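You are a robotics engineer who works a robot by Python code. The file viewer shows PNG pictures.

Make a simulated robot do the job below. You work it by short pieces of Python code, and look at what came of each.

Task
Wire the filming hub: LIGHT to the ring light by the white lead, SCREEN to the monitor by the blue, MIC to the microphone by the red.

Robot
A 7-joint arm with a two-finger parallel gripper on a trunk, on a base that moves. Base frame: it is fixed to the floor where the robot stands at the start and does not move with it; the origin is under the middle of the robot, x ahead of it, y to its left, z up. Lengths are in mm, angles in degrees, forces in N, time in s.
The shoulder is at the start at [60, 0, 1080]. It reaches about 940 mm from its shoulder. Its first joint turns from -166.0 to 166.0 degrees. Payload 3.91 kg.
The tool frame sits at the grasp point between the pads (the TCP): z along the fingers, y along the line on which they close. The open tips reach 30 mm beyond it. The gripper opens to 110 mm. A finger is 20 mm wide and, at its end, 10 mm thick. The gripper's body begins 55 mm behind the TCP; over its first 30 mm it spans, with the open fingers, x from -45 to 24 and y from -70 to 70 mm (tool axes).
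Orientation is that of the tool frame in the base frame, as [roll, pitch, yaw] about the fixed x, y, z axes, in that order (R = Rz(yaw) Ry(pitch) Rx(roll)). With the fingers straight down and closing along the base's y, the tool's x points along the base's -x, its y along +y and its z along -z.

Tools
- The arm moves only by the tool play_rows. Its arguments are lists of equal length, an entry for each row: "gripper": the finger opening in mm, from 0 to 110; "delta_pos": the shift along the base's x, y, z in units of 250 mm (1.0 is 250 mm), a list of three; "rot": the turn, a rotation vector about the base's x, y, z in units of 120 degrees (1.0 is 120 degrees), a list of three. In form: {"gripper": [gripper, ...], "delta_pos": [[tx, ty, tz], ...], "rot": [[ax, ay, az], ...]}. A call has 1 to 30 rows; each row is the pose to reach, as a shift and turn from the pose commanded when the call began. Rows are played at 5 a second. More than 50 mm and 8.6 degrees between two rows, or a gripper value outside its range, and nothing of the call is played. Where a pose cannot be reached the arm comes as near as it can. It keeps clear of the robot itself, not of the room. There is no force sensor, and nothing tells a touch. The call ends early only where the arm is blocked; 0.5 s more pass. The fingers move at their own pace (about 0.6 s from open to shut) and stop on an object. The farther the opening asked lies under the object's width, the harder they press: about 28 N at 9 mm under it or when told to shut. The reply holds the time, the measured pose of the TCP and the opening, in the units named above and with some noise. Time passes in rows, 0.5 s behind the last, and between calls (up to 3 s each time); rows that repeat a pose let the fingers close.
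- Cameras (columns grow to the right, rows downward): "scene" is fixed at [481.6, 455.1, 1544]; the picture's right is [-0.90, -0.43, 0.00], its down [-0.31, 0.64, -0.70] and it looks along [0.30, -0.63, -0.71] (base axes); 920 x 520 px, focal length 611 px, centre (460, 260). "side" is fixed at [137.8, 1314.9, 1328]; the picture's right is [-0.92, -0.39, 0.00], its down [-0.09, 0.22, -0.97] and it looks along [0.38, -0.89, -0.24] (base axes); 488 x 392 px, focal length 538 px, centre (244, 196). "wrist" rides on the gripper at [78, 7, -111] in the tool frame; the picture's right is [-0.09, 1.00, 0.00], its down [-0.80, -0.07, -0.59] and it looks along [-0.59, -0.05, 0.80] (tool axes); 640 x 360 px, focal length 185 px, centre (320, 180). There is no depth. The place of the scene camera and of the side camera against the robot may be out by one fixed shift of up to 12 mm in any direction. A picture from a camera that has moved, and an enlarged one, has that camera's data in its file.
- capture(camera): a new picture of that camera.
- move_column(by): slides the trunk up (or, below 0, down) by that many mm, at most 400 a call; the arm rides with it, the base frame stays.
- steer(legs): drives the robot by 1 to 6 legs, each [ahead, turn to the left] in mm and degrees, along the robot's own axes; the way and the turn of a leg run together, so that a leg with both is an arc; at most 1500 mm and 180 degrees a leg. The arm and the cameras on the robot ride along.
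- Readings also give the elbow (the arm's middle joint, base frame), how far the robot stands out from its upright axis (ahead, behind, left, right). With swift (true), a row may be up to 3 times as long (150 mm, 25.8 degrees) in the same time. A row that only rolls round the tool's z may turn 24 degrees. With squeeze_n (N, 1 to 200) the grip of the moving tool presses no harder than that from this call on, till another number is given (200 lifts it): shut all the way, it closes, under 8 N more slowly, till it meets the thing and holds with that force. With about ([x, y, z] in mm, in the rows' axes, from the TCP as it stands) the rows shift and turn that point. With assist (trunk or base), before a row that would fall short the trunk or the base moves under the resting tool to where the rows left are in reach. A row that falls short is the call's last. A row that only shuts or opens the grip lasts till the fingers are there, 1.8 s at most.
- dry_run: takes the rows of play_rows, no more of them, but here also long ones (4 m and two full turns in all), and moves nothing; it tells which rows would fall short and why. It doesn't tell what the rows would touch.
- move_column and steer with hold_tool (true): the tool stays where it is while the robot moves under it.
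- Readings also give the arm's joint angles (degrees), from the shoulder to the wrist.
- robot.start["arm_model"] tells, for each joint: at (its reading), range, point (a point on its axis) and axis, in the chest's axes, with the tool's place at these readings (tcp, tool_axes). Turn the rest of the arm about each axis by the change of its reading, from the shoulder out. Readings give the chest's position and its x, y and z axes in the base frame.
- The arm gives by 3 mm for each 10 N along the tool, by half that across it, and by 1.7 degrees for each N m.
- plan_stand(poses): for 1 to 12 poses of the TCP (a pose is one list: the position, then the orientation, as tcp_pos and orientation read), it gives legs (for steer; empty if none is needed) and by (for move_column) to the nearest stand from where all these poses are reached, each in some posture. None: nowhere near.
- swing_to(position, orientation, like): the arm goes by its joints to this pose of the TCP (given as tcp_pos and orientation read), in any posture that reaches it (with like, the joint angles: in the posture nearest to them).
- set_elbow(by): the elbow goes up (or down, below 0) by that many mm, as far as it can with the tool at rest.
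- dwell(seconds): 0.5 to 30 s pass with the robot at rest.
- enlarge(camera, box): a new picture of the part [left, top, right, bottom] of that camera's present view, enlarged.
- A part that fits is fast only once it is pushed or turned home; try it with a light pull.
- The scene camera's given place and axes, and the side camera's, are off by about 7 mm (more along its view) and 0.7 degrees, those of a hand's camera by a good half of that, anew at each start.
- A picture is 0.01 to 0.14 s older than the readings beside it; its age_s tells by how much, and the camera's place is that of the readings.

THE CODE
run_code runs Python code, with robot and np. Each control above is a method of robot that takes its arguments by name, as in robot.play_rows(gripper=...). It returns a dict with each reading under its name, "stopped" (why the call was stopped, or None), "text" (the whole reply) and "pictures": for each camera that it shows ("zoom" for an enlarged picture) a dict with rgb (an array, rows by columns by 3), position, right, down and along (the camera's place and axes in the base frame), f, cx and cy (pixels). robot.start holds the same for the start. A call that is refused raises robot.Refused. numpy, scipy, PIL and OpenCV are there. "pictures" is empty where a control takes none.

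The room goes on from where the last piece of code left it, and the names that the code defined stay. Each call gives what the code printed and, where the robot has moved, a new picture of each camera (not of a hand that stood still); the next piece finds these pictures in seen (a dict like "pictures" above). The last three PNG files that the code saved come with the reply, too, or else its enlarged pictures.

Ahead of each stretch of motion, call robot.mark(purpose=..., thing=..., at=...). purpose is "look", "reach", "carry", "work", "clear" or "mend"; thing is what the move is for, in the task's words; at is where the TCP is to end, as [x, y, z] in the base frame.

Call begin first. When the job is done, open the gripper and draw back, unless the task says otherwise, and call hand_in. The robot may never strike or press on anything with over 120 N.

Request:
begin()

```text
The code runs in /workdir/runs/start0.
clock: 0.0
tcp_pos: [412.0, 18.8, 1135.8]
orientation: [179.9, 0.0, -179.9]
gripper_width: 109.7
joint angles: [-3.8, -2.5, -0.8, 118.8, -0.1, 63.7, 3.1]
elbow: [80.1, 2.9, 1463.1]
trunk travel left (down, up): [-525.0, 85.0]
robot x, y, heading: [-2.6, -3.0, 0.3]
stands out: [456.0, 250.0, 258.0, 258.0]
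chest position: [0.0, 0.1, 1078.9]
chest axes: [[1.0, 0.0, 0.0], [0.0, 1.0, -0.0001], [0.0, 0.0001, 1.0]]
at 0 s; pictures: scene, wrist, side
```

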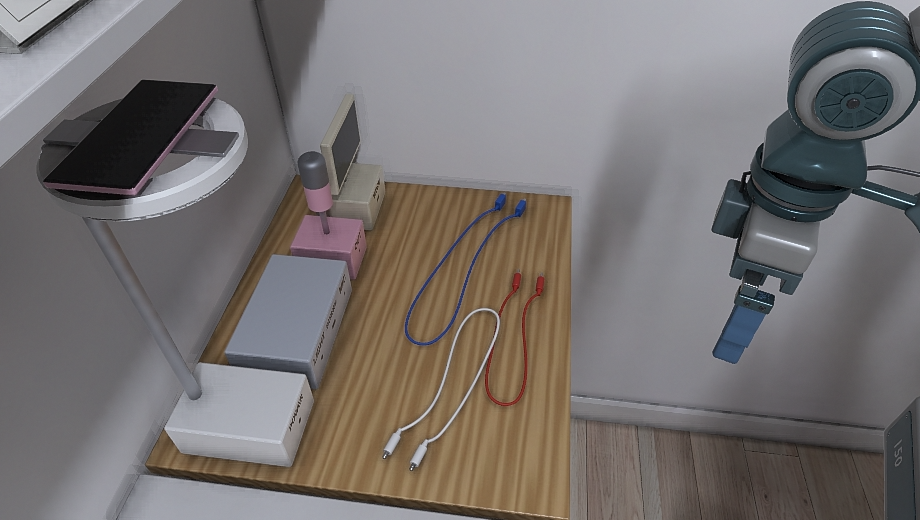

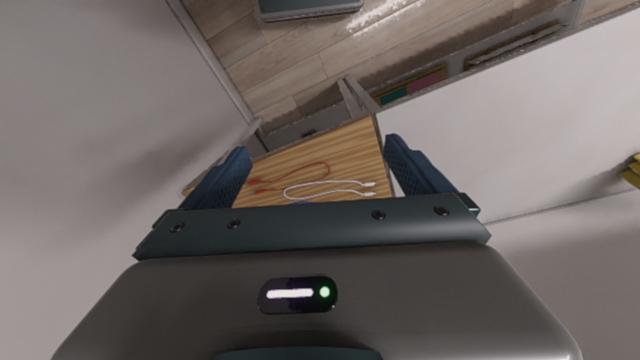

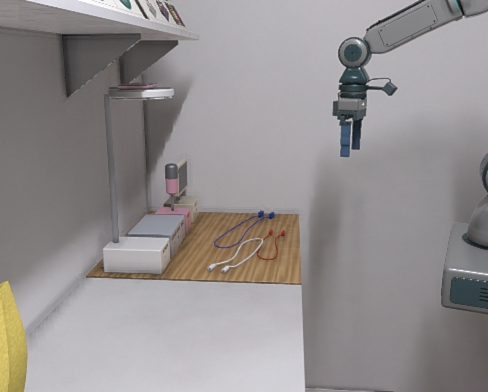

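```python
import json
print({k:v for k,v in robot.start.items() if k not in('pictures','text')})
for c,p in robot.start['pictures'].items():
    print(c,{k:v for k,v in p.items() if k!='rgb'})
r=robot.enlarge(camera='scene',box=[260,230,400,470])
print(r['text'])
r=robot.enlarge(camera='scene',box=[280,140,420,300])
r=robot.enlarge(camera='side',box=[90,170,220,290])
```

```text
{'stopped': None, 'clock': 0.0, 'tcp_pos': [412.0, 18.8, 1135.8], 'orientation': [179.9, 0.0, -179.9], 'gripper_width': 109.7, 'joint angles': [-3.8, -2.5, -0.8, 118.8, -0.1, 63.7, 3.1], 'elbow': [80.1, 2.9, 1463.1], 'trunk travel left (down, up)': [-525.0, 85.0], 'robot x, y, heading': [-2.6, -3.0, 0.3], 'stands out': [456.0, 250.0, 258.0, 258.0], 'chest position': [0.0, 0.1, 1078.9], 'chest axes': [[1.0, 0.0, 0.0], [0.0, 1.0, -0.0001], [0.0, 0.0001, 1.0]], 'arm_model': {'at': [-3.84, -2.49, -0.8, 118.76, -0.06, 63.71, 3.07], 'range': [[-164.0, 164.0], [-84.0, 118.0], [-147.0, 147.0], [2.0, 147.0], [-164.0, 164.0], [-115.0, 115.0], [-172.0, 172.0]], 'point': [[60.0, -0.1, -159.9], [60.0, -0.1, 0.1], [55.0, -0.4, 114.0], [81.2, 0.8, 381.3], [198.2, 7.0, 365.7], [411.3, 18.4, 260.3], [411.3, 18.4, 190.3]], 'axis': [[0.0, 0.0001, -1.0], [-0.0669, 0.9978, 0.0001], [-0.0433, -0.003, 0.9991], [-0.053, 0.9986, 0.0007], [0.8954, 0.0478, -0.4426], [-0.0534, 0.9986, -0.0002], [0.0003, -0.0002, -1.0]], 'slides': [False, False, False, False, False, False, False], 'tcp': [411.4, 18.3, 55.3], 'tool_axes': [[-1.0, 0.0002, -0.0003], [0.0002, 1.0, -0.0002], [0.0003, -0.0002, -1.0]]}}
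scene {'position': array([ 481.6,  455.1, 1544. ]), 'right': array([-0.9037, -0.4282,  0.    ]), 'down': array([-0.3053,  0.6443, -0.7012]), 'along': array([ 0.3003, -0.6337, -0.713 ]), 'f': 610.6, 'cx': 460.0, 'cy': 260.0, 'age_s': 0.11}
wrist {'position': array([ 334.5,   25.6, 1247.6]), 'right': array([ 8.830e-02,  9.961e-01, -9.000e-04]), 'down': array([ 0.8012, -0.0705,  0.5942]), 'along': array([ 0.5919, -0.0532, -0.8044]), 'f': 185.4, 'cx': 320.0, 'cy': 180.0, 'age_s': 0.132}
side {'position': array([ 137.8, 1314.9, 1328. ]), 'right': array([-0.92  , -0.3919,  0.    ]), 'down': array([-0.0937,  0.2199, -0.971 ]), 'along': array([ 0.3806, -0.8933, -0.239 ]), 'f': 538.5, 'cx': 244.0, 'cy': 196.0, 'age_s': 0.112}
2.17 times; it has an f, cx and cy of its own
at 0 s; pictures: 002_zoom.png, 003_zoom.png, 004_zoom.png
```

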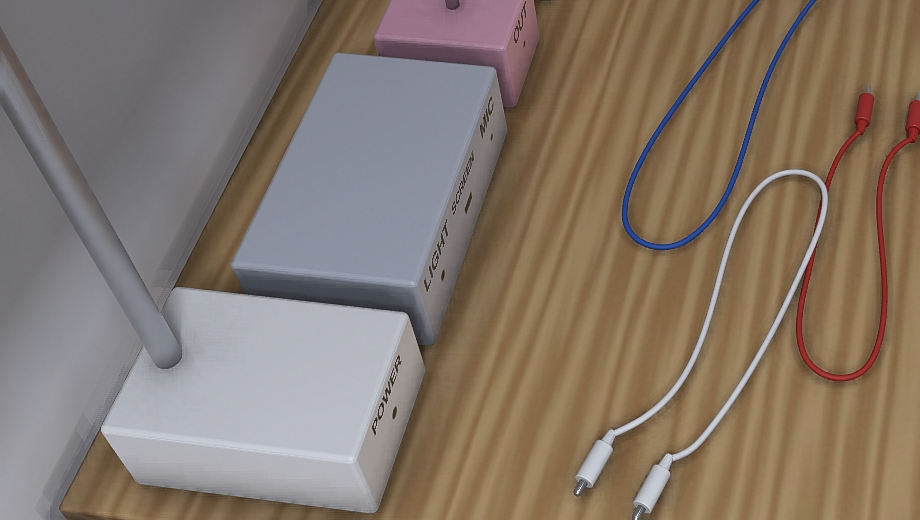

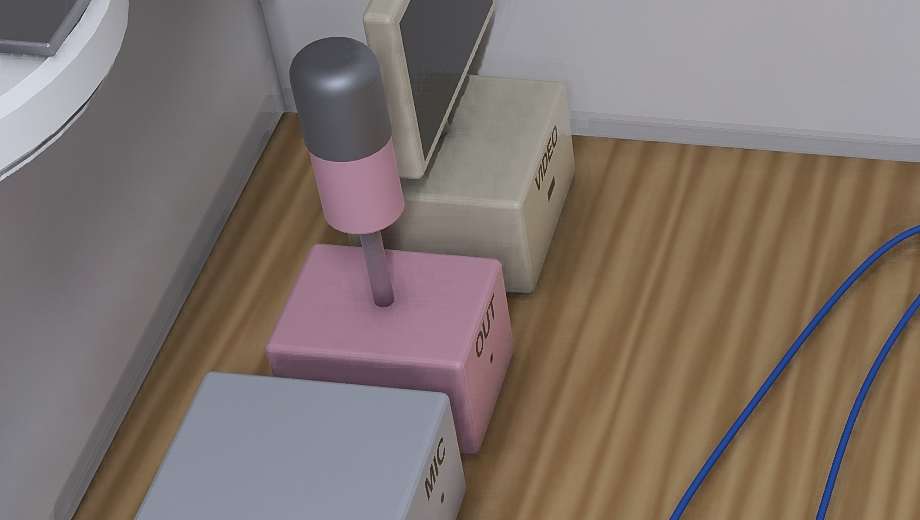

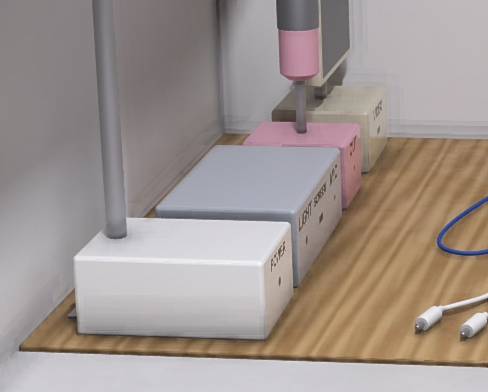

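```python
from PIL import Image, ImageDraw
import cv2
from scipy.spatial.transform import Rotation as Rot
from scipy.optimize import least_squares
np.set_printoptions(precision=2,suppress=True,linewidth=160)
Z={}
def zoom(name,cam,box):
    r=robot.enlarge(camera=cam,box=box); p=r['pictures']['zoom']; Z[name]=p
    print(name,p['rgb'].shape,p['f'],p['cx'],p['cy'])
    return p
def ray(p,u,v):
    d=np.array(p['along'])+np.array(p['right'])*(u-p['cx'])/p['f']+np.array(p['down'])*(v-p['cy'])/p['f']
    return np.array(p['position'],float),d/np.linalg.norm(d)
def proj(p,X):
    d=np.array(X,float)-np.array(p['position']); z=d@np.array(p['along'])
    return np.stack([p['cx']+p['f']*(d@np.array(p['right']))/z,p['cy']+p['f']*(d@np.array(p['down']))/z],-1)
def tri(*obs):
    A=np.zeros((3,3));b=np.zeros(3)
    rs=[ray(*o) for o in obs]
    for o,d in rs:
        M=np.eye(3)-np.outer(d,d);A+=M;b+=M@o
    X=np.linalg.solve(A,b)
    return X,[round(float(np.linalg.norm(np.cross(X-o,d))),1) for o,d in rs]
def onz(p,u,v,z):
    o,d=ray(p,u,v);return o+d*(z-o[2])/d[2]
zoom('sc_w','scene',[330,400,483,486])
zoom('sc_r','scene',[450,245,603,331])
zoom('sc_b','scene',[435,165,588,251])
```

```text
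sc_w (520, 920, 3) 3671.6 781.7 -840.4
sc_r (520, 920, 3) 3671.6 60.1 91.6
sc_b (520, 920, 3) 3671.6 150.3 572.7
at 0 s; pictures: 005_zoom.png, 006_zoom.png, 007_zoom.png
```

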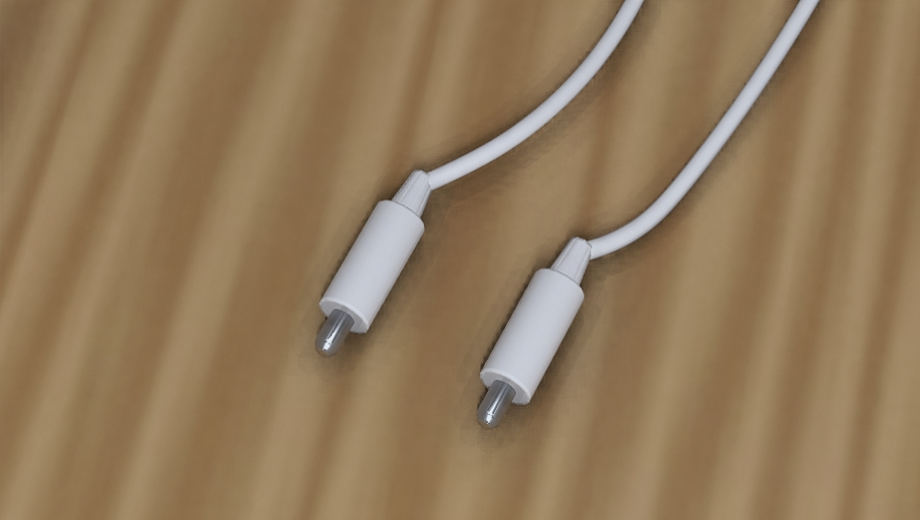

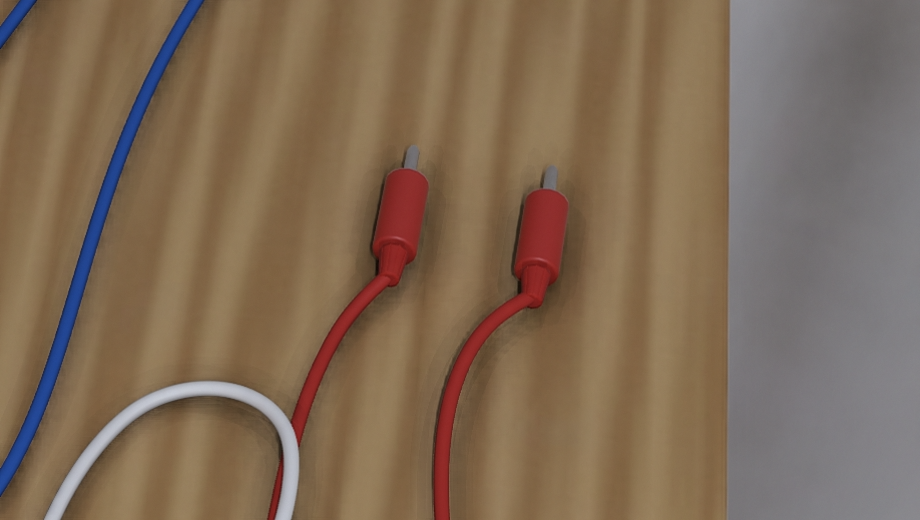

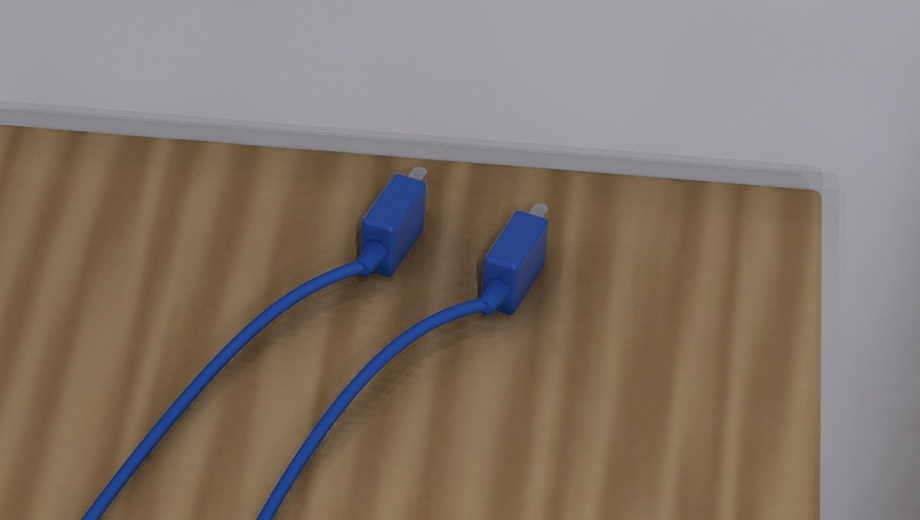

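```python
zoom('si_w','side',[180,230,261,295])
zoom('si_rb','side',[230,190,311,255])
zoom('si_s','side',[135,200,216,265])
```

```text
si_w (392, 488, 3) 3244.3 385.6 -204.6
si_rb (392, 488, 3) 3244.3 84.3 36.3
si_s (392, 488, 3) 3244.3 656.7 -23.9
at 0 s; pictures: 008_zoom.png, 009_zoom.png, 010_zoom.png
```

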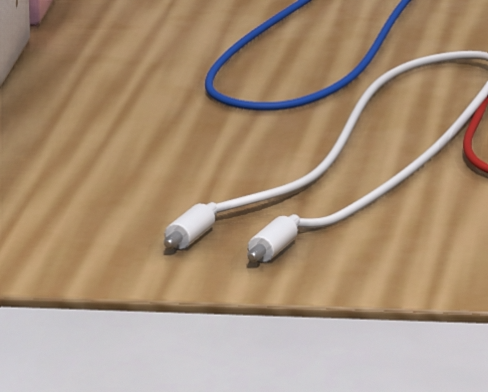

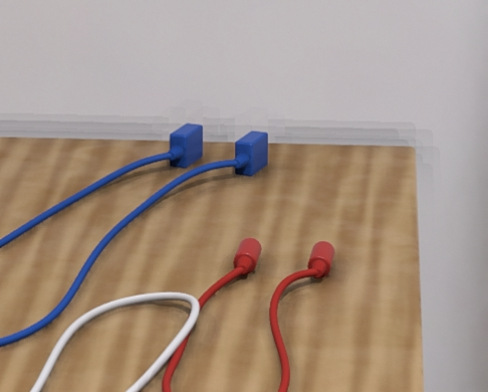

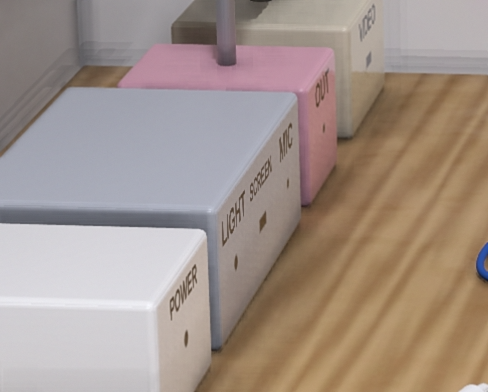

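```python
zoom('sc_s1','scene',[250,345,403,431])
zoom('sc_s2','scene',[270,270,423,356])
zoom('sc_s3','scene',[290,178,443,264])
```

```text
sc_s1 (520, 920, 3) 3671.6 1262.7 -509.7
sc_s2 (520, 920, 3) 3671.6 1142.5 -58.7
sc_s3 (520, 920, 3) 3671.6 1022.2 494.5
at 0 s; pictures: 011_zoom.png, 012_zoom.png, 013_zoom.png
```

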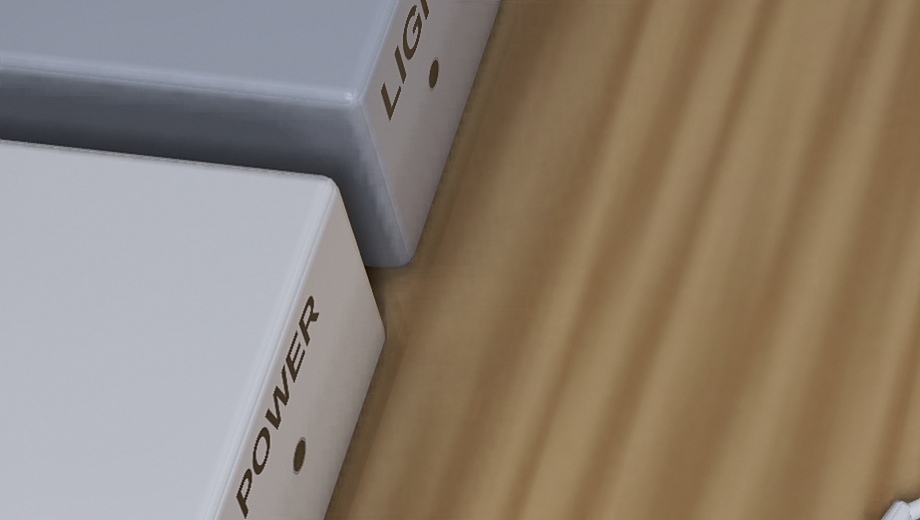

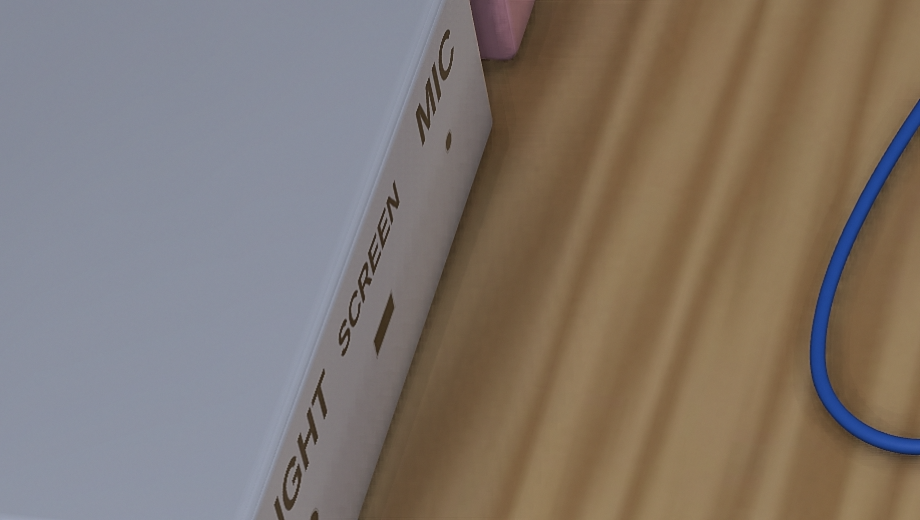

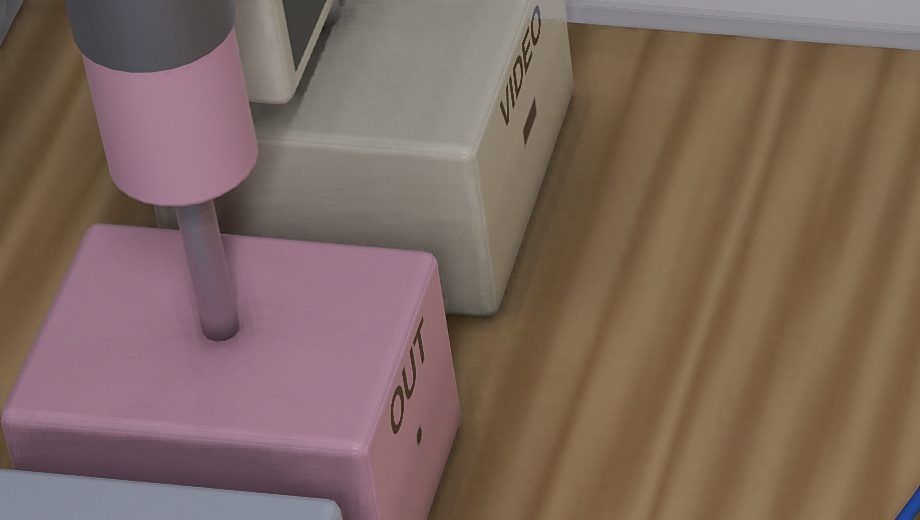

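```python
zoom('sc_b2','scene',[485,188,540,219])
zoom('si_b2','side',[253,203,281,225])
zoom('sc_s4','scene',[305,315,360,346])
```

```text
sc_b2 (520, 920, 3) 9769.7 -380.0 1164.0
si_b2 (392, 488, 3) 8616.1 -124.0 -92.0
sc_s4 (520, 920, 3) 9769.7 2500.0 -868.0
at 0 s; pictures: 014_zoom.png, 015_zoom.png, 016_zoom.png
```

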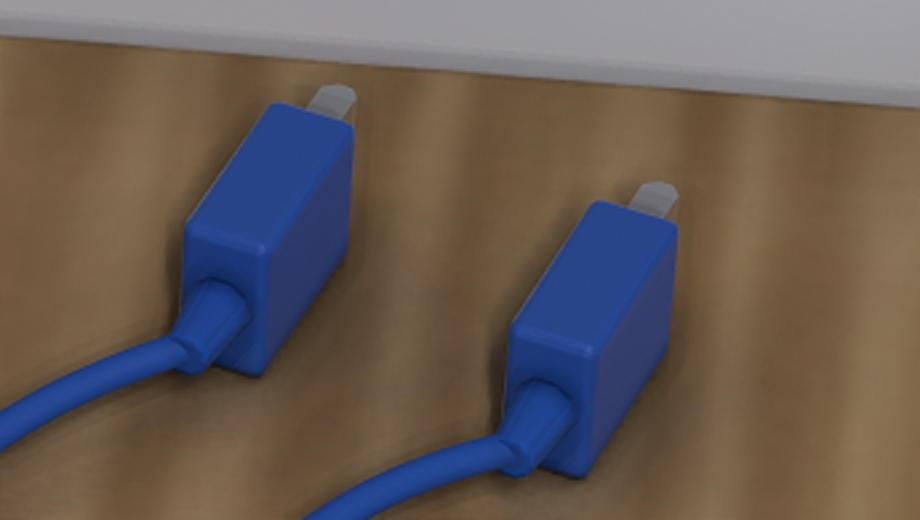

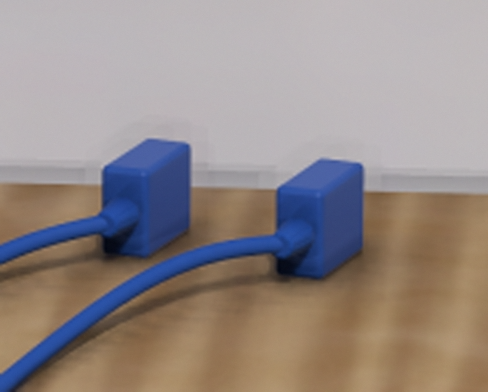

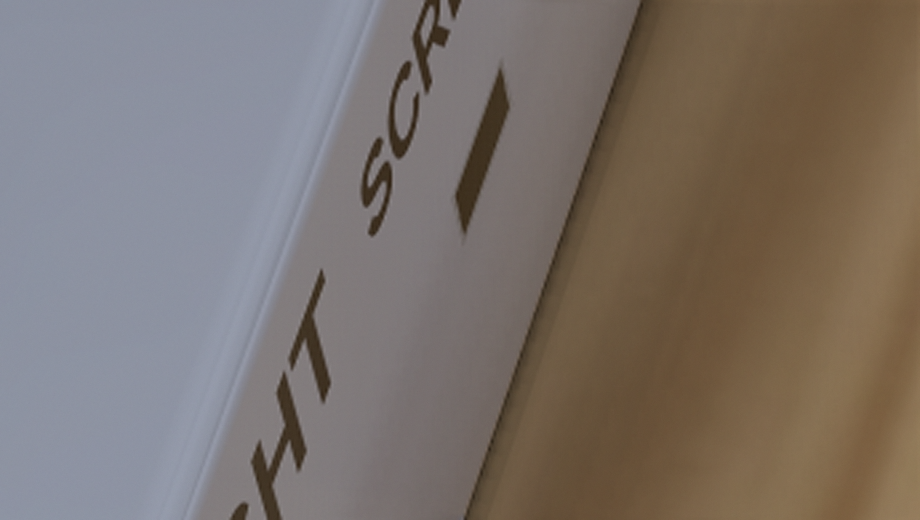

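```python
pts={
'POWER':(('sc_s1',299.5,455.5),('si_s',186,338)),
'LIGHT':(('sc_s1',433.5,73.5),('si_s',236,262.5)),
'SCREEN':(('sc_s2',384.5,324),('si_s',263,221)),
'MIC':(('sc_s2',448.5,141.5),('si_s',288,183)),
'OUT':(('sc_s3',419.5,436),('si_s',324,128)),
'VIDEO':(('sc_s3',530,122),('si_s',368.5,59)),
'w1tip':(('sc_w',325,350),('si_w',169,243)),
'w2tip':(('sc_w',486,422),('si_w',253,255)),
'w1back':(('sc_w',421,178),('si_w',213,207)),
'w2back':(('sc_w',581,246),('si_w',296,220)),
'r1back':(('sc_r',389,278),('si_rb',242,270)),
'r2back':(('sc_r',532,298),('si_rb',316,273)),
'b1back':(('sc_b2',190,352),('si_b2',110,222)),
'b2back':(('sc_b2',515,454),('si_b2',284,242)),
'b1toprear_r':(('sc_b2',263,249),('si_b2',145,172)),
'b1botrear_r':(('sc_b2',260,376),('si_b2',145,255)),
'b1topfront_r':(('sc_b2',353,125),('si_b2',190,143)),
'b1toprear_l':(('sc_b2',186,229),('si_b2',103,168)),
'tablecorner':(('sc_b',822,192),('si_rb',415,147)),
'hubcorner_top':(('sc_s1',357,98),('si_s',215,209)),
'hubcorner_bot':(('sc_s1',408,265),('si_s',220,348)),
}
P={}
for k,(a,b) in pts.items():
    X,e=tri((Z[a[0]],a[1],a[2]),(Z[b[0]],b[1],b[2]));P[k]=X;print(k,X,e)
```

```text
POWER [840.18 180.32 842.54] [1.2, 1.2]
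LIGHT [870.54  85.84 842.99] [1.2, 1.2]
SCREEN [888.39  29.52 843.73] [1.4, 1.4]
MIC [906.39 -26.74 844.2 ] [1.4, 1.4]
OUT [ 934.95 -115.98  844.91] [1.6, 1.6]
VIDEO [ 975.37 -242.08  846.23] [1.9, 1.9]
w1tip [724.96 168.09 816.89] [0.8, 0.8]
w2tip [686.24 167.69 817.49] [0.5, 0.5]
w1back [725.76 124.78 817.64] [0.5, 0.5]
w2back [686.7  123.94 817.32] [0.4, 0.4]
r1back [ 679.94 -164.25  818.42] [0.8, 0.8]
r2back [ 643.36 -173.46  818.76] [0.9, 0.9]
b1back [ 781.95 -326.14  825.53] [0.9, 0.9]
b2back [ 742.35 -325.36  825.81] [0.8, 0.8]
b1toprear_r [ 777.83 -336.15  834.45] [1.0, 1.0]
b1botrear_r [ 777.3  -335.69  816.23] [1.2, 1.2]
b1topfront_r [ 776.8  -360.13  834.91] [1.0, 1.0]
b1toprear_l [ 787.12 -335.61  834.45] [1.1, 1.1]
tablecorner [ 672.03 -431.41  814.85] [0.8, 0.8]
hubcorner_top [861.68 117.56 879.37] [1.1, 1.1]
hubcorner_bot [861.39 117.71 813.54] [1.2, 1.2]
at 0 s; pictures: none, as the robot has not moved
```

```python
zoom('sc_g','scene',[640,250,852,370])
zoom('si_g','side',[310,95,391,160])
zoom('wr0','wrist',[230,120,400,216])
print(robot.start['text'])
```

```text
sc_g (520, 920, 3) 2645.9 -779.3 43.3
si_g (392, 488, 3) 3244.3 -397.6 608.7
wr0 (360, 640, 3) 695.1 338.8 225.0
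clock: 0.0
tcp_pos: [412.0, 18.8, 1135.8]
orientation: [179.9, 0.0, -179.9]
gripper_width: 109.7
joint angles: [-3.8, -2.5, -0.8, 118.8, -0.1, 63.7, 3.1]
elbow: [80.1, 2.9, 1463.1]
trunk travel left (down, up): [-525.0, 85.0]
robot x, y, heading: [-2.6, -3.0, 0.3]
stands out: [456.0, 250.0, 258.0, 258.0]
chest position: [0.0, 0.1, 1078.9]
chest axes: [[1.0, 0.0, 0.0], [0.0, 1.0, -0.0001], [0.0, 0.0001, 1.0]]
at 0 s; pictures: 017_zoom.png, 018_zoom.png, 019_zoom.png
```

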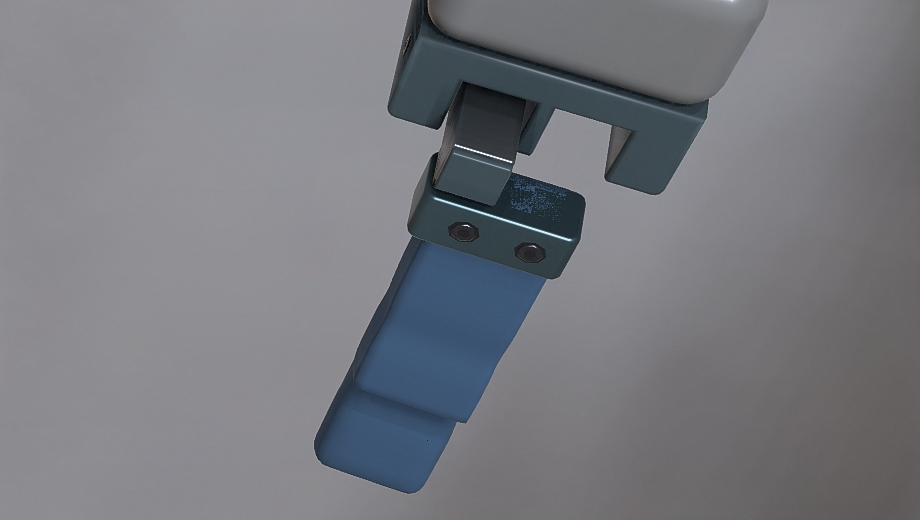

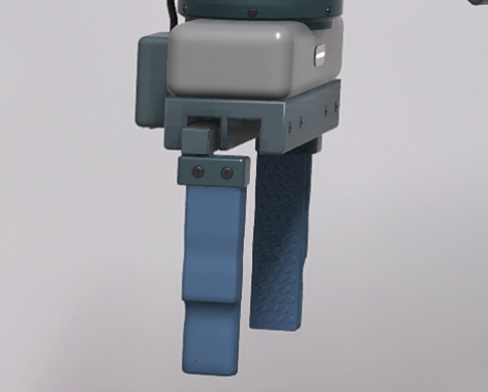

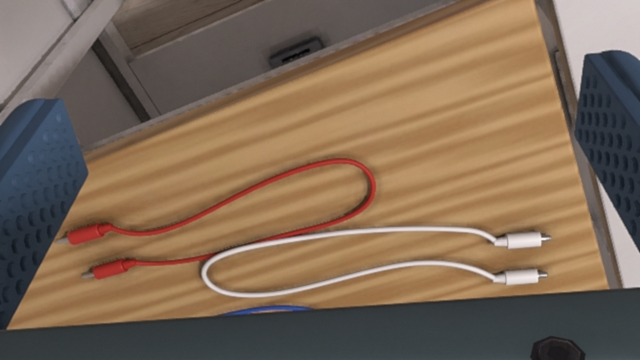

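```python
def Rm(o): return Rot.from_euler('xyz',o,degrees=True).as_matrix()
T0=np.array(robot.start['tcp_pos']);R0=Rm(robot.start['orientation'])
print(R0)
# finger tip corners
for nm in ['sc_g','si_g','wr0']:
    print(nm)
    for y in (55,65,-55,-65):
        print(y,[proj(Z[nm],T0+R0@np.array([x,y,30])) for x in (-10,10)])
for k,uv in {'w1tip':(548,274),'w2tip':(552,238),'w1back':(495,279),'w2back':(496,241),'r1back':(134,263),'r2back':(112,227)}.items():
    print(k,proj(Z['wr0'],P[k]),uv, onz(Z['wr0'],*uv,P[k][2]),P[k], tri((Z['wr0'],*uv),(Z[pts[k][0][0]],*pts[k][0][1:]),(Z[pts[k][1][0]],*pts[k][1][1:])))
S=robot.start['pictures']
print('ring',tri((S['scene'],143,152),(S['side'],141,90)))
print('ring right',tri((S['scene'],247,137),(S['side'],174,90)))
print('mic top',tri((S['scene'],311,157),(S['side'],171,164)))
print('mon top',tri((S['scene'],351,94),(S['side'],186,161)))
zoom('sc_ring','scene',[0,0,400,226])
zoom('si_ring','side',[40,0,240,160])
```

```text
[[-1. -0. -0.]
 [-0.  1.  0.]
 [ 0.  0. -1.]]
sc_g
55 [array([292.78, 437.19]), array([395.18, 472.  ])]
65 [array([284.33, 474.06]), array([387.88, 509.72])]
-55 [array([374.02,  82.6 ]), array([465.3 , 109.82])]
-65 [array([380.49,  54.38]), array([470.88,  81.04])]
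si_g
55 [array([177.22, 394.44]), array([228.  , 397.95])]
65 [array([171.25, 398.54]), array([222.36, 402.1 ])]
-55 [array([237.69, 352.89]), array([285.13, 355.92])]
-65 [array([242.75, 349.41]), array([289.92, 352.4 ])]
wr0
55 [array([577.07, 150.12]), array([587.44,  70.67])]
65 [array([620.46, 146.84]), array([634.27,  66.83])]
-55 [array([118.59, 184.84]), array([ 94.08, 111.08])]
-65 [array([ 78.55, 187.87]), array([ 51.13, 114.6 ])]
w1tip [554.4  282.15] (548, 274) [715.62 162.03 816.89] [724.96 168.09 816.89] (array([725.09, 165.11, 812.44]), [4.2, 1.1, 3.8])
w2tip [558.77 245.64] (552, 238) [678.11 161.64 817.49] [686.24 167.69 817.49] (array([686.3 , 164.65, 813.26]), [3.9, 1.3, 3.5])
w1back [501.26 286.95] (495, 279) [716.59 119.23 817.64] [725.76 124.78 817.64] (array([725.95, 121.55, 813.2 ]), [4.1, 1.3, 3.6])
w2back [502.58 249.77] (496, 241) [677.4  118.33 817.32] [686.7  123.94 817.32] (array([686.54, 120.67, 812.83]), [4.4, 1.5, 3.7])
r1back [142.34 268.63] (134, 263) [ 673.6  -169.36  818.42] [ 679.94 -164.25  818.42] (array([ 680.78, -170.8 ,  813.67]), [3.0, 1.6, 3.4])
r2back [118.5  233.63] (112, 227) [ 636.67 -176.64  818.76] [ 643.36 -173.46  818.76] (array([ 643.35, -178.41,  814.82]), [3.3, 0.9, 3.3])
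ring (array([ 875.4 ,  206.02, 1265.01]), [2.5, 2.5])
ring right (array([ 815.2 ,  154.71, 1264.45]), [1.9, 1.9])
mic top (array([ 982.05,  -99.45, 1026.87]), [2.4, 2.4])
mon top (array([1050.87, -311.  ,  997.61]), [0.3, 0.3])
sc_ring (520, 920, 3) 1404.4 1058.0 598.0
si_ring (392, 488, 3) 1314.0 497.8 478.2
at 0 s; pictures: 020_zoom.png, 021_zoom.png
```

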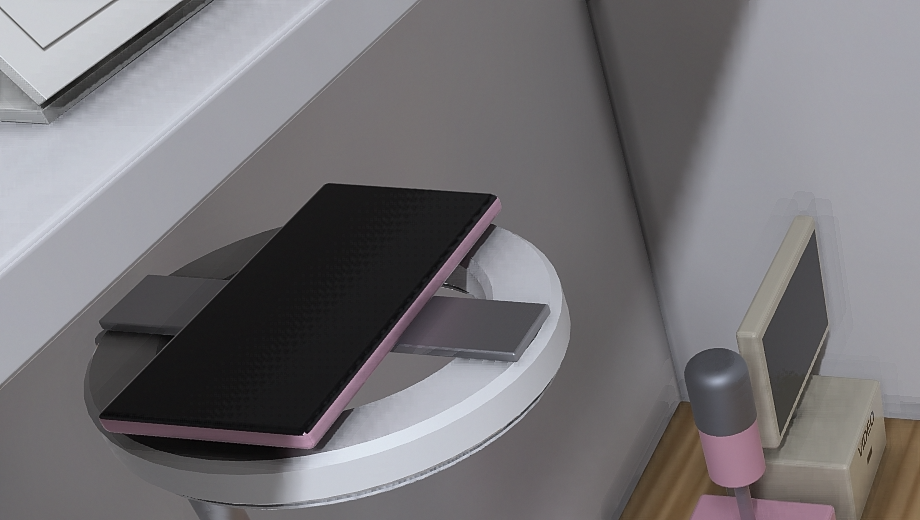

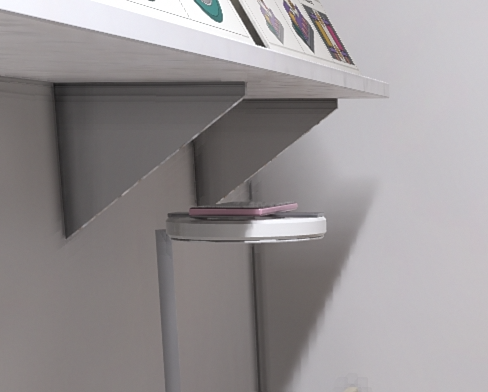

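```python
zoom('wrL','wrist',[160,135,300,214])
zoom('wrR','wrist',[360,125,500,204])
zoom('wrW','wrist',[300,160,406,220])
```

```text
wrL (360, 640, 3) 844.7 730.1 205.1
wrR (360, 640, 3) 844.7 -181.3 250.6
wrW (360, 640, 3) 1112.2 122.0 120.0
at 0 s; pictures: 022_zoom.png, 023_zoom.png, 024_zoom.png
```

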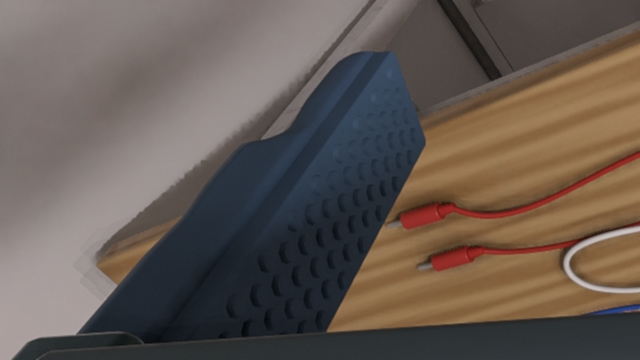

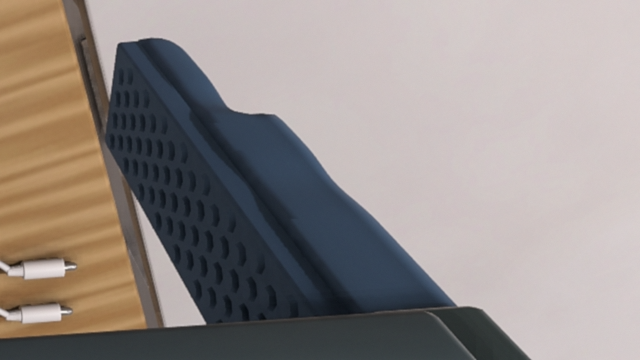

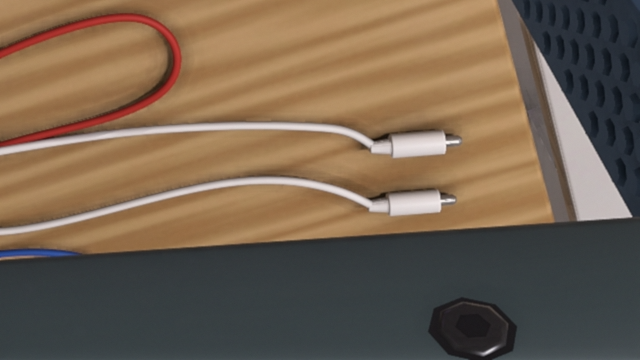

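```python
CAMOF={}   # picture name -> camera
POSE={}    # shot id -> (T,R,w)
SHOT={}    # picture name -> shot id
def reg(name,cam,shot): CAMOF[name]=cam; SHOT[name]=shot
POSE[0]=(T0,R0,109.7)
for n_ in Z:
    reg(n_,'scene' if n_.startswith('sc') else 'side' if n_.startswith('si') else 'wrist',0)
OBS=[]  # (landmark, pic, u, v, sigma_px)
for k,(a,b) in pts.items():
    for o in (a,b): OBS.append((k,o[0],o[1],o[2],1.0 if k in('POWER','LIGHT','SCREEN','MIC','OUT','VIDEO') else 4.0))
OBS+=[('w1tip','wrW',456,199,2),('w2tip','wrW',461,141,2),('w1back','wrW',372,205,3),('w2back','wrW',374,146,3),
      ('r1back','wrL',482,251,3),('r2back','wrL',453,208,3),('r1tip','wrL',418,267,2),('r1tip','sc_r',414,149,3),('r2tip','sc_r',551,170,3),('r2tip','wrL',387,225,3)]
TOBS=[] # (tool point fn args: sx, sy, dy(outer offset), pic,u,v,sigma)
TOBS+=[(1,-1,0,'wrL',391,51,2),(-1,-1,0,'wrL',426,143,2),(1,1,0,'wrR',118,43,2),(-1,1,0,'wrR',105,138,2),
       (-1,-1,0,'si_g',249,328,1.5),(1,-1,0,'si_g',296,331,2),(-1,1,10,'si_g',181.5,374,2),(1,1,10,'si_g',233,377.5,2.5),
       (-1,1,10,'sc_g',309,461,6),(1,1,10,'sc_g',418,497,6)]
CI={'scene':0,'side':6,'wrist':12}
def corr(name,x,dp=None):
    p=dict(Z[name]);c=CAMOF[name];d=x[CI[c]:CI[c]+6]
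    A=np.array([p['right'],p['down'],p['along']]).T
    pos=np.array(p['position'],float)+A@d[:3]
    A=A@Rot.from_rotvec(np.radians(d[3:])).as_matrix()
    if c=='wrist' and dp is not None:
        T=POSE[SHOT[name]][0];dR=Rot.from_rotvec(np.radians(dp[3:])).as_matrix()
        pos=T+dp[:3]+dR@(pos-T);A=dR@A
    p['position']=pos;p['right'],p['down'],p['along']=A.T
    return p
SOCK=['POWER','LIGHT','SCREEN','MIC','OUT','VIDEO']
EXTRA=[]
def solve(verbose=True):
    global CAL,L,DP,FG
    names=sorted({o[0] for o in OBS}); shots=sorted(POSE)
    for k in names:
        if k not in P:
            oo=[(Z[o[1]],o[2],o[3]) for o in OBS if o[0]==k]
            P[k]=tri(*oo)[0]
    x0=np.concatenate([np.zeros(18+3+6*len(shots))]+[P[k] for k in names])
    o1=21;o2=21+6*len(shots)
    def unpack(x):
        return {k:x[o2+3*i:o2+3*i+3] for i,k in enumerate(names)},{s:x[o1+6*i:o1+6*i+6] for i,s in enumerate(shots)}
    def res(x,show=False):
        L,DP=unpack(x);r=[]
        r+=list(x[0:6]/[6,6,9,.5,.5,.5])+list(x[6:12]/[6,6,9,.5,.5,.5])+list(x[12:18]/[2.5,2.5,4,.3,.3,.3])+list(x[18:21]/[.5,.5,.7])
        for s in shots: r+=list(DP[s]/[.4,.4,.4,.12,.12,.12])
        C={n:corr(n,x,DP[SHOT[n]]) for n in {o[1] for o in OBS}|{o[3] for o in TOBS}}
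        for k,n,u,v,s in OBS:
            e=proj(C[n],L[k])-[u,v];r+=list(e/s)
            if show and np.abs(e/s).max()>1.2: print(k,n,e)
        for sx,sy,dy,n,u,v,s in TOBS:
            T,R,w=POSE[SHOT[n]];dp=DP[SHOT[n]]
            X=T+dp[:3]+Rot.from_rotvec(np.radians(dp[3:])).as_matrix()@R@np.array([sx*(10+x[18]),sy*(w/2+dy+x[19]),30+x[20]])
            e=proj(C[n],X)-[u,v];r+=list(e/s)
            if show and np.abs(e/s).max()>1.2: print('finger',sx,sy,n,e)
        zs=np.array([L[k][2] for k in SOCK]);r+=list((zs-zs.mean())/0.2)
        for f in EXTRA: r+=list(f(L))
        return np.array(r)
    s=least_squares(res,x0,loss='soft_l1',f_scale=2.0,x_scale='jac')
    CAL=s.x[:18];FG=s.x[18:21];L,DP=unpack(s.x)
    if verbose:
        res(s.x,True);print('cost',s.cost);print(CAL.reshape(3,6),FG)
        cov=np.linalg.inv(s.jac.T@s.jac);sd=np.sqrt(np.diag(cov))
        for i,k in enumerate(names): print(k,L[k],sd[o2+3*i:o2+3*i+3])
def C(name): return corr(name,CAL,DP.get(SHOT[name]))
solve()
```

```text
finger -1 1 wrR [0.02 2.97]
cost 8.419173915521402
[[-0.3   2.62  4.1  -0.11 -0.33 -0.03]
 [-1.47  3.05  2.53 -0.28 -0.09  0.01]
 [ 3.35  1.76  8.12 -0.12  0.16  0.2 ]] [-0.36  0.57 -0.15]
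LIGHT [876.81  85.48 831.58] [3.54 2.59 3.37]
MIC [913.87 -28.62 831.59] [3.88 3.04 3.37]
OUT [ 943.28 -119.06  831.59] [4.19 3.55 3.38]
POWER [845.71 180.74 831.61] [3.29 2.42 3.36]
SCREEN [895.28  28.34 831.6 ] [3.71 2.79 3.37]
VIDEO [ 985.14 -247.41  831.59] [4.68 4.45 3.38]
b1back [ 790.61 -333.07  810.09] [3.52 4.78 3.2 ]
b1botrear_r [ 785.8  -342.78  800.66] [3.52 4.87 3.25]
b1topfront_r [ 785.61 -367.87  819.19] [3.53 5.06 3.15]
b1toprear_l [ 795.81 -342.9   818.94] [3.55 4.87 3.17]
b1toprear_r [ 786.48 -343.42  818.95] [3.49 4.84 3.15]
b2back [ 750.58 -332.26  810.44] [3.25 4.64 3.09]
hubcorner_bot [867.46 117.79 802.19] [3.87 3.03 4.27]
hubcorner_top [867.86 117.25 868.18] [3.76 2.97 3.96]
r1back [ 686.44 -168.09  804.97] [2.83 3.55 3.58]
r1tip [ 698.27 -216.3   803.53] [3.09 4.1  4.43]
r2back [ 649.46 -177.28  805.4 ] [2.62 3.53 3.53]
r2tip [ 661.58 -225.86  802.67] [2.94 4.75 5.11]
tablecorner [ 680.06 -440.12  798.65] [3.44 7.4  4.69]
w1back [730.93 124.69 806.23] [2.76 2.26 3.32]
w1tip [729.99 168.17 805.83] [2.72 2.17 3.23]
w2back [691.63 123.93 806.21] [2.53 2.17 3.19]
w2tip [691.42 167.37 806.1 ] [2.5  2.09 3.11]
at 0 s; pictures: none, as the robot has not moved
```

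```python
LEAN=15.0
def Rtool(yaw,lean=None):
    lean=LEAN if lean is None else lean
    a=np.radians(yaw);l=np.radians(lean)
    f=np.array([np.cos(a),np.sin(a),0]);y=np.array([-np.sin(a),np.cos(a),0])
    z=f*np.sin(l)+np.array([0,0,-1])*np.cos(l)
    return np.array([np.cross(y,z),y,z]).T
def eul(R): return Rot.from_matrix(R).as_euler('xyz',degrees=True)
def pose(Xp,yaw,d=26):
    R=Rtool(yaw);return list(np.array(Xp)-R[:,2]*d)+list(eul(R))
nv=np.array([np.cos(np.radians(18.04)),np.sin(np.radians(18.04)),0])
ps=[pose(L[k]-12*nv,18.04) for k in SOCK]+[pose([730,146,806],90),pose([691,146,806],90),pose([790,-355,806],-90),pose([750,-355,806],-90),pose([655,-200,806],-76)]
r=robot.plan_stand(poses=[[float(v) for v in p] for p in ps]);print(r['text'])
zoom('wrB','wrist',[170,0,470,169])
for uv in [(258,20),(363,12)]:
    for z in (250,500,800,900): print(uv,z,onz(S['wrist'],*uv,z))
print(tri((S['scene'],886,428),(S['side'],452,224)))
for uv in [(345,78),(470,58),(265,140),(400,90)]: print(uv,onz(S['wrist'],*uv,0))
```

```text
legs: [[0.0, -26.6], [335.4, 0.0], [0.0, 26.6]]
by: 0.0
wrB (360, 640, 3) 394.9 320.0 383.4
(258, 20) 250 [ 236.73 -220.95  250.  ]
(258, 20) 500 [ 261.23 -159.17  500.  ]
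(258, 20) 800 [290.63 -85.02 800.  ]
(258, 20) 900 [300.43 -60.31 900.  ]
(363, 12) 250 [250.1  205.14 250.  ]
(363, 12) 500 [271.25 160.15 500.  ]
(363, 12) 800 [296.63 106.16 800.  ]
(363, 12) 900 [305.09  88.16 900.  ]
(array([180.8 , -67.77, 930.07]), [18.7, 18.7])
(345, 78) [514.26 157.82   0.  ]
(470, 58) [476.48 859.08   0.  ]
(265, 140) [ 860.19 -420.66    0.  ]
(400, 90) [609.61 494.45   0.  ]
at 0 s; pictures: scene, wrist, side, 026_zoom.png
```

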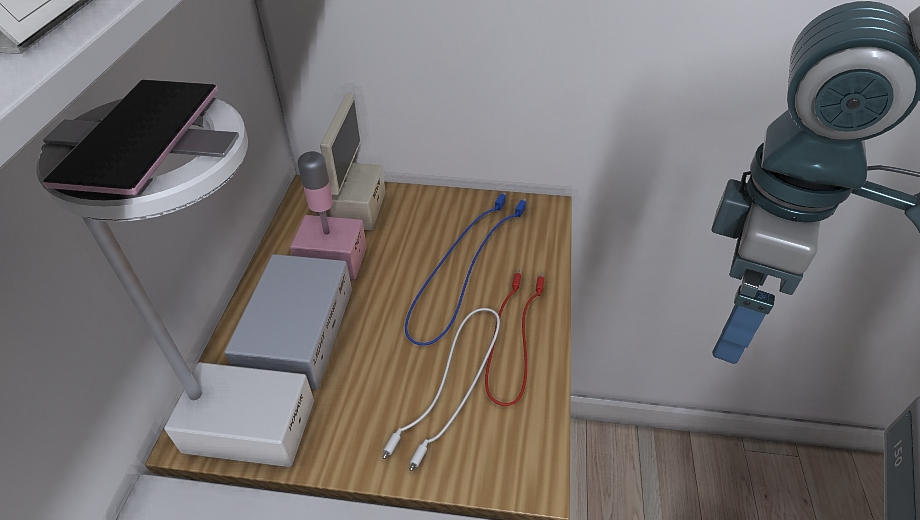

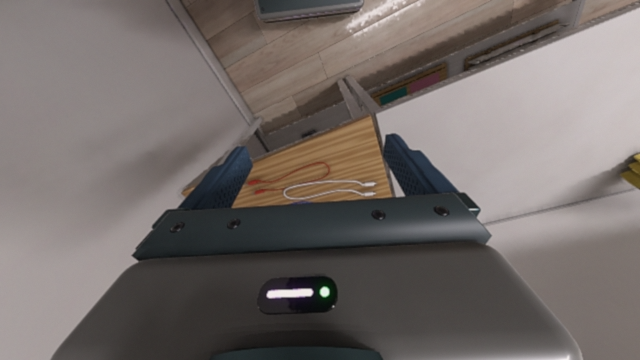

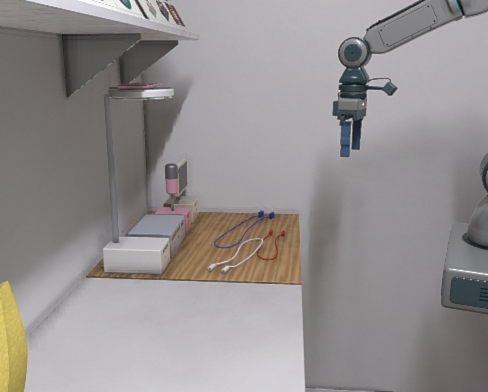

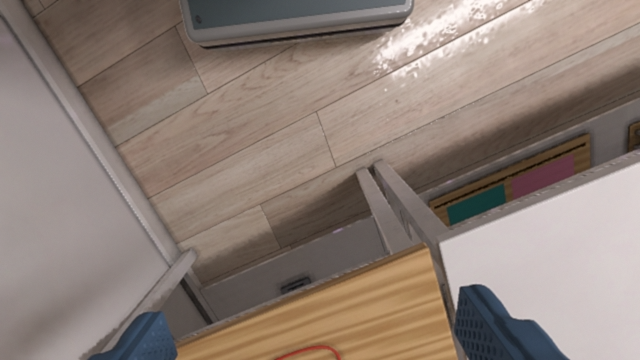

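```python
from scipy.spatial.transform import Slerp
from scipy.interpolate import PchipInterpolator
ST={}
def upd(r):
    ST['T']=np.array(r['tcp_pos'],float);ST['R']=Rm(r['orientation']);ST['w']=r['gripper_width'];ST['r']=r
    print('t',r['clock'],'tcp',r['tcp_pos'],r['orientation'],'w',r['gripper_width'],'stopped',r['stopped'],'q',r['joint angles'],'elbow',r['elbow'])
    return r
robot.mark(purpose='reach',thing='white lead',at=[628,82,1136])
r=upd(robot.steer(legs=[[100,-40],[160,58]]));print(r['text'])
```

```text
t 4.9 tcp [628.6, 75.9, 1135.7] [180.0, 0.0, -162.4] w 109.7 stopped None q [-3.8, -2.5, -0.8, 118.9, -0.1, 63.6, 3.1] elbow [317.7, -40.7, 1459.6]
clock: 4.9
tcp_pos: [628.6, 75.9, 1135.7]
orientation: [180.0, 0.0, -162.4]
gripper_width: 109.7
joint angles: [-3.8, -2.5, -0.8, 118.9, -0.1, 63.6, 3.1]
elbow: [317.7, -40.7, 1459.6]
trunk travel left (down, up): [-525.0, 85.0]
robot x, y, heading: [243.4, -67.3, 17.7]
stands out: [456.0, 258.0, 258.0, 258.0]
chest position: [243.4, -64.5, 1080.8]
chest axes: [[0.9533, 0.3021, 0.0001], [-0.3021, 0.9533, 0.0], [-0.0001, 0.0, 1.0]]
at 5 s; pictures: scene, wrist, side
```

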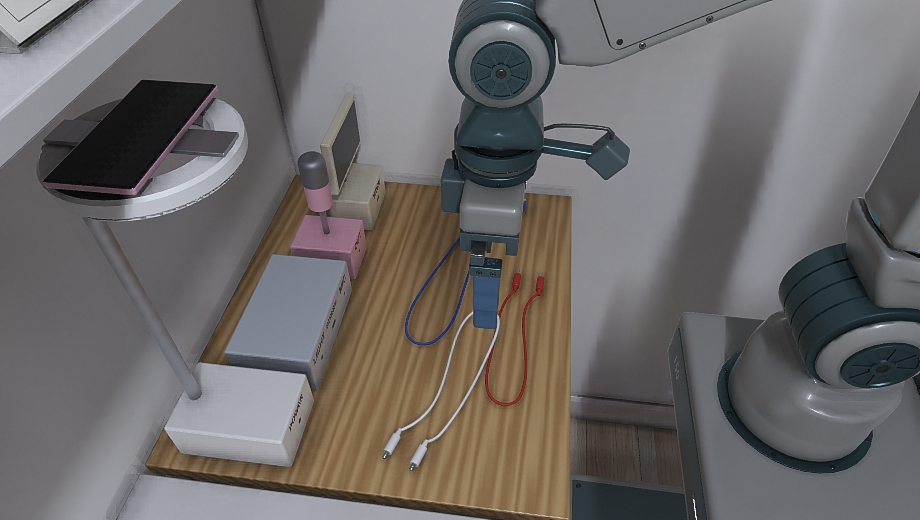

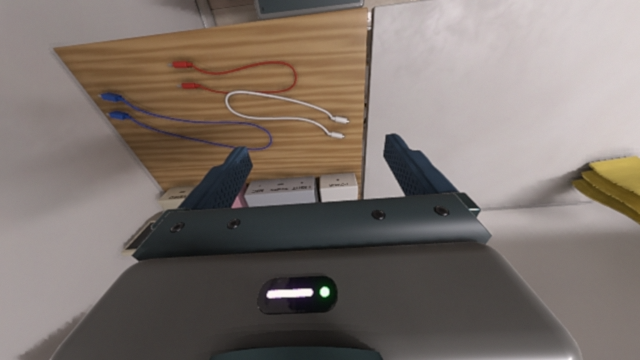

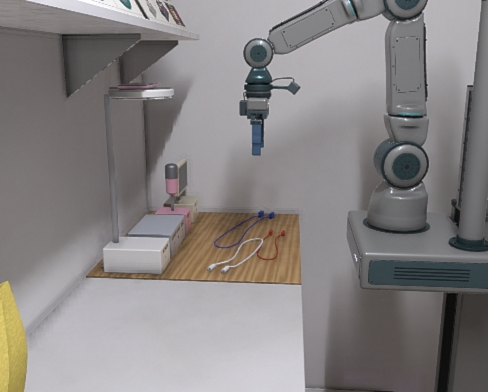

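```python
def snap(name,cam,box,shot):
    r=robot.enlarge(camera=cam,box=[int(round(b)) for b in box]);p=r['pictures']['zoom'];Z[name]=p;reg(name,cam,shot)
    RD.setdefault(shot,[]).append((r.get('tcp_pos'),r.get('orientation'),r.get('gripper_width')))
    if shot not in POSE: POSE[shot]=(ST['T'].copy(),ST['R'].copy(),ST['w'])
    return p
RD={}
snap('w1a','wrist',[245,155,351,215],1)
snap('w1b','wrist',[275,95,381,155],1)
snap('w1c','wrist',[92,55,212,123],1)
print(RD)
```

```text
{1: [(None, None, None), (None, None, None), (None, None, None)]}
at 5 s; pictures: 030_zoom.png, 031_zoom.png, 032_zoom.png
```

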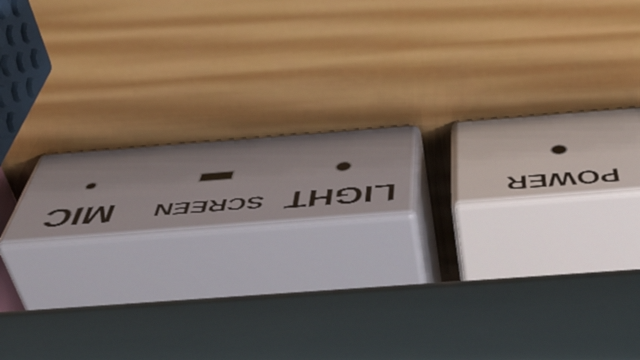

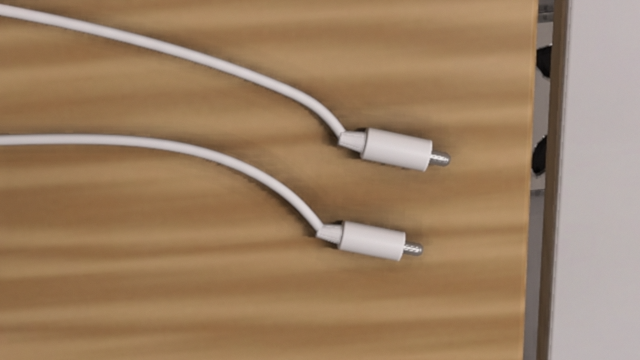

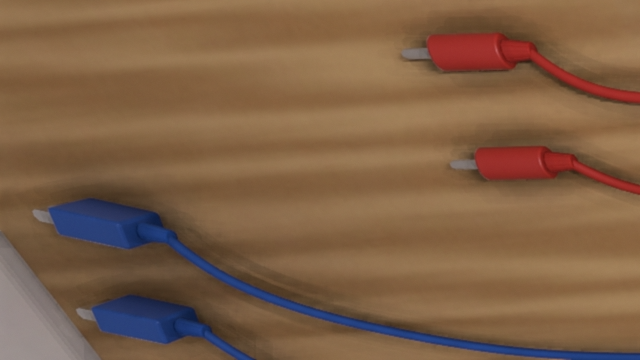

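```python
snap('sc1g','scene',[410,255,563,341],1)
snap('si1g','side',[220,100,301,165],1)
snap('w1d','wrist',[130,150,236,210],1)
for nm in ['sc1g','si1g']:
    print(nm)
    for y in (55,65,-55,-65):
        print(y,[proj(corr(nm,CAL),ST['T']+ST['R']@np.array([x,y,30])) for x in (-10,10)])
```

```text
sc1g
55 [array([403.94, 377.23]), array([535.67, 391.33])]
65 [array([395.93, 428.96]), array([529.29, 443.43])]
-55 [array([ 480.48, -116.9 ]), array([ 596.51, -106.07])]
-65 [array([ 486.53, -155.97]), array([ 601.32, -145.39])]
si1g
55 [array([200.9, 329.4]), array([251.06, 330.2 ])]
65 [array([198.87, 333.67]), array([249.41, 334.48])]
-55 [array([221.38, 286.35]), array([267.75, 287.03])]
-65 [array([223.08, 282.76]), array([269.14, 283.43])]
at 5 s; pictures: 033_zoom.png, 034_zoom.png, 035_zoom.png
```

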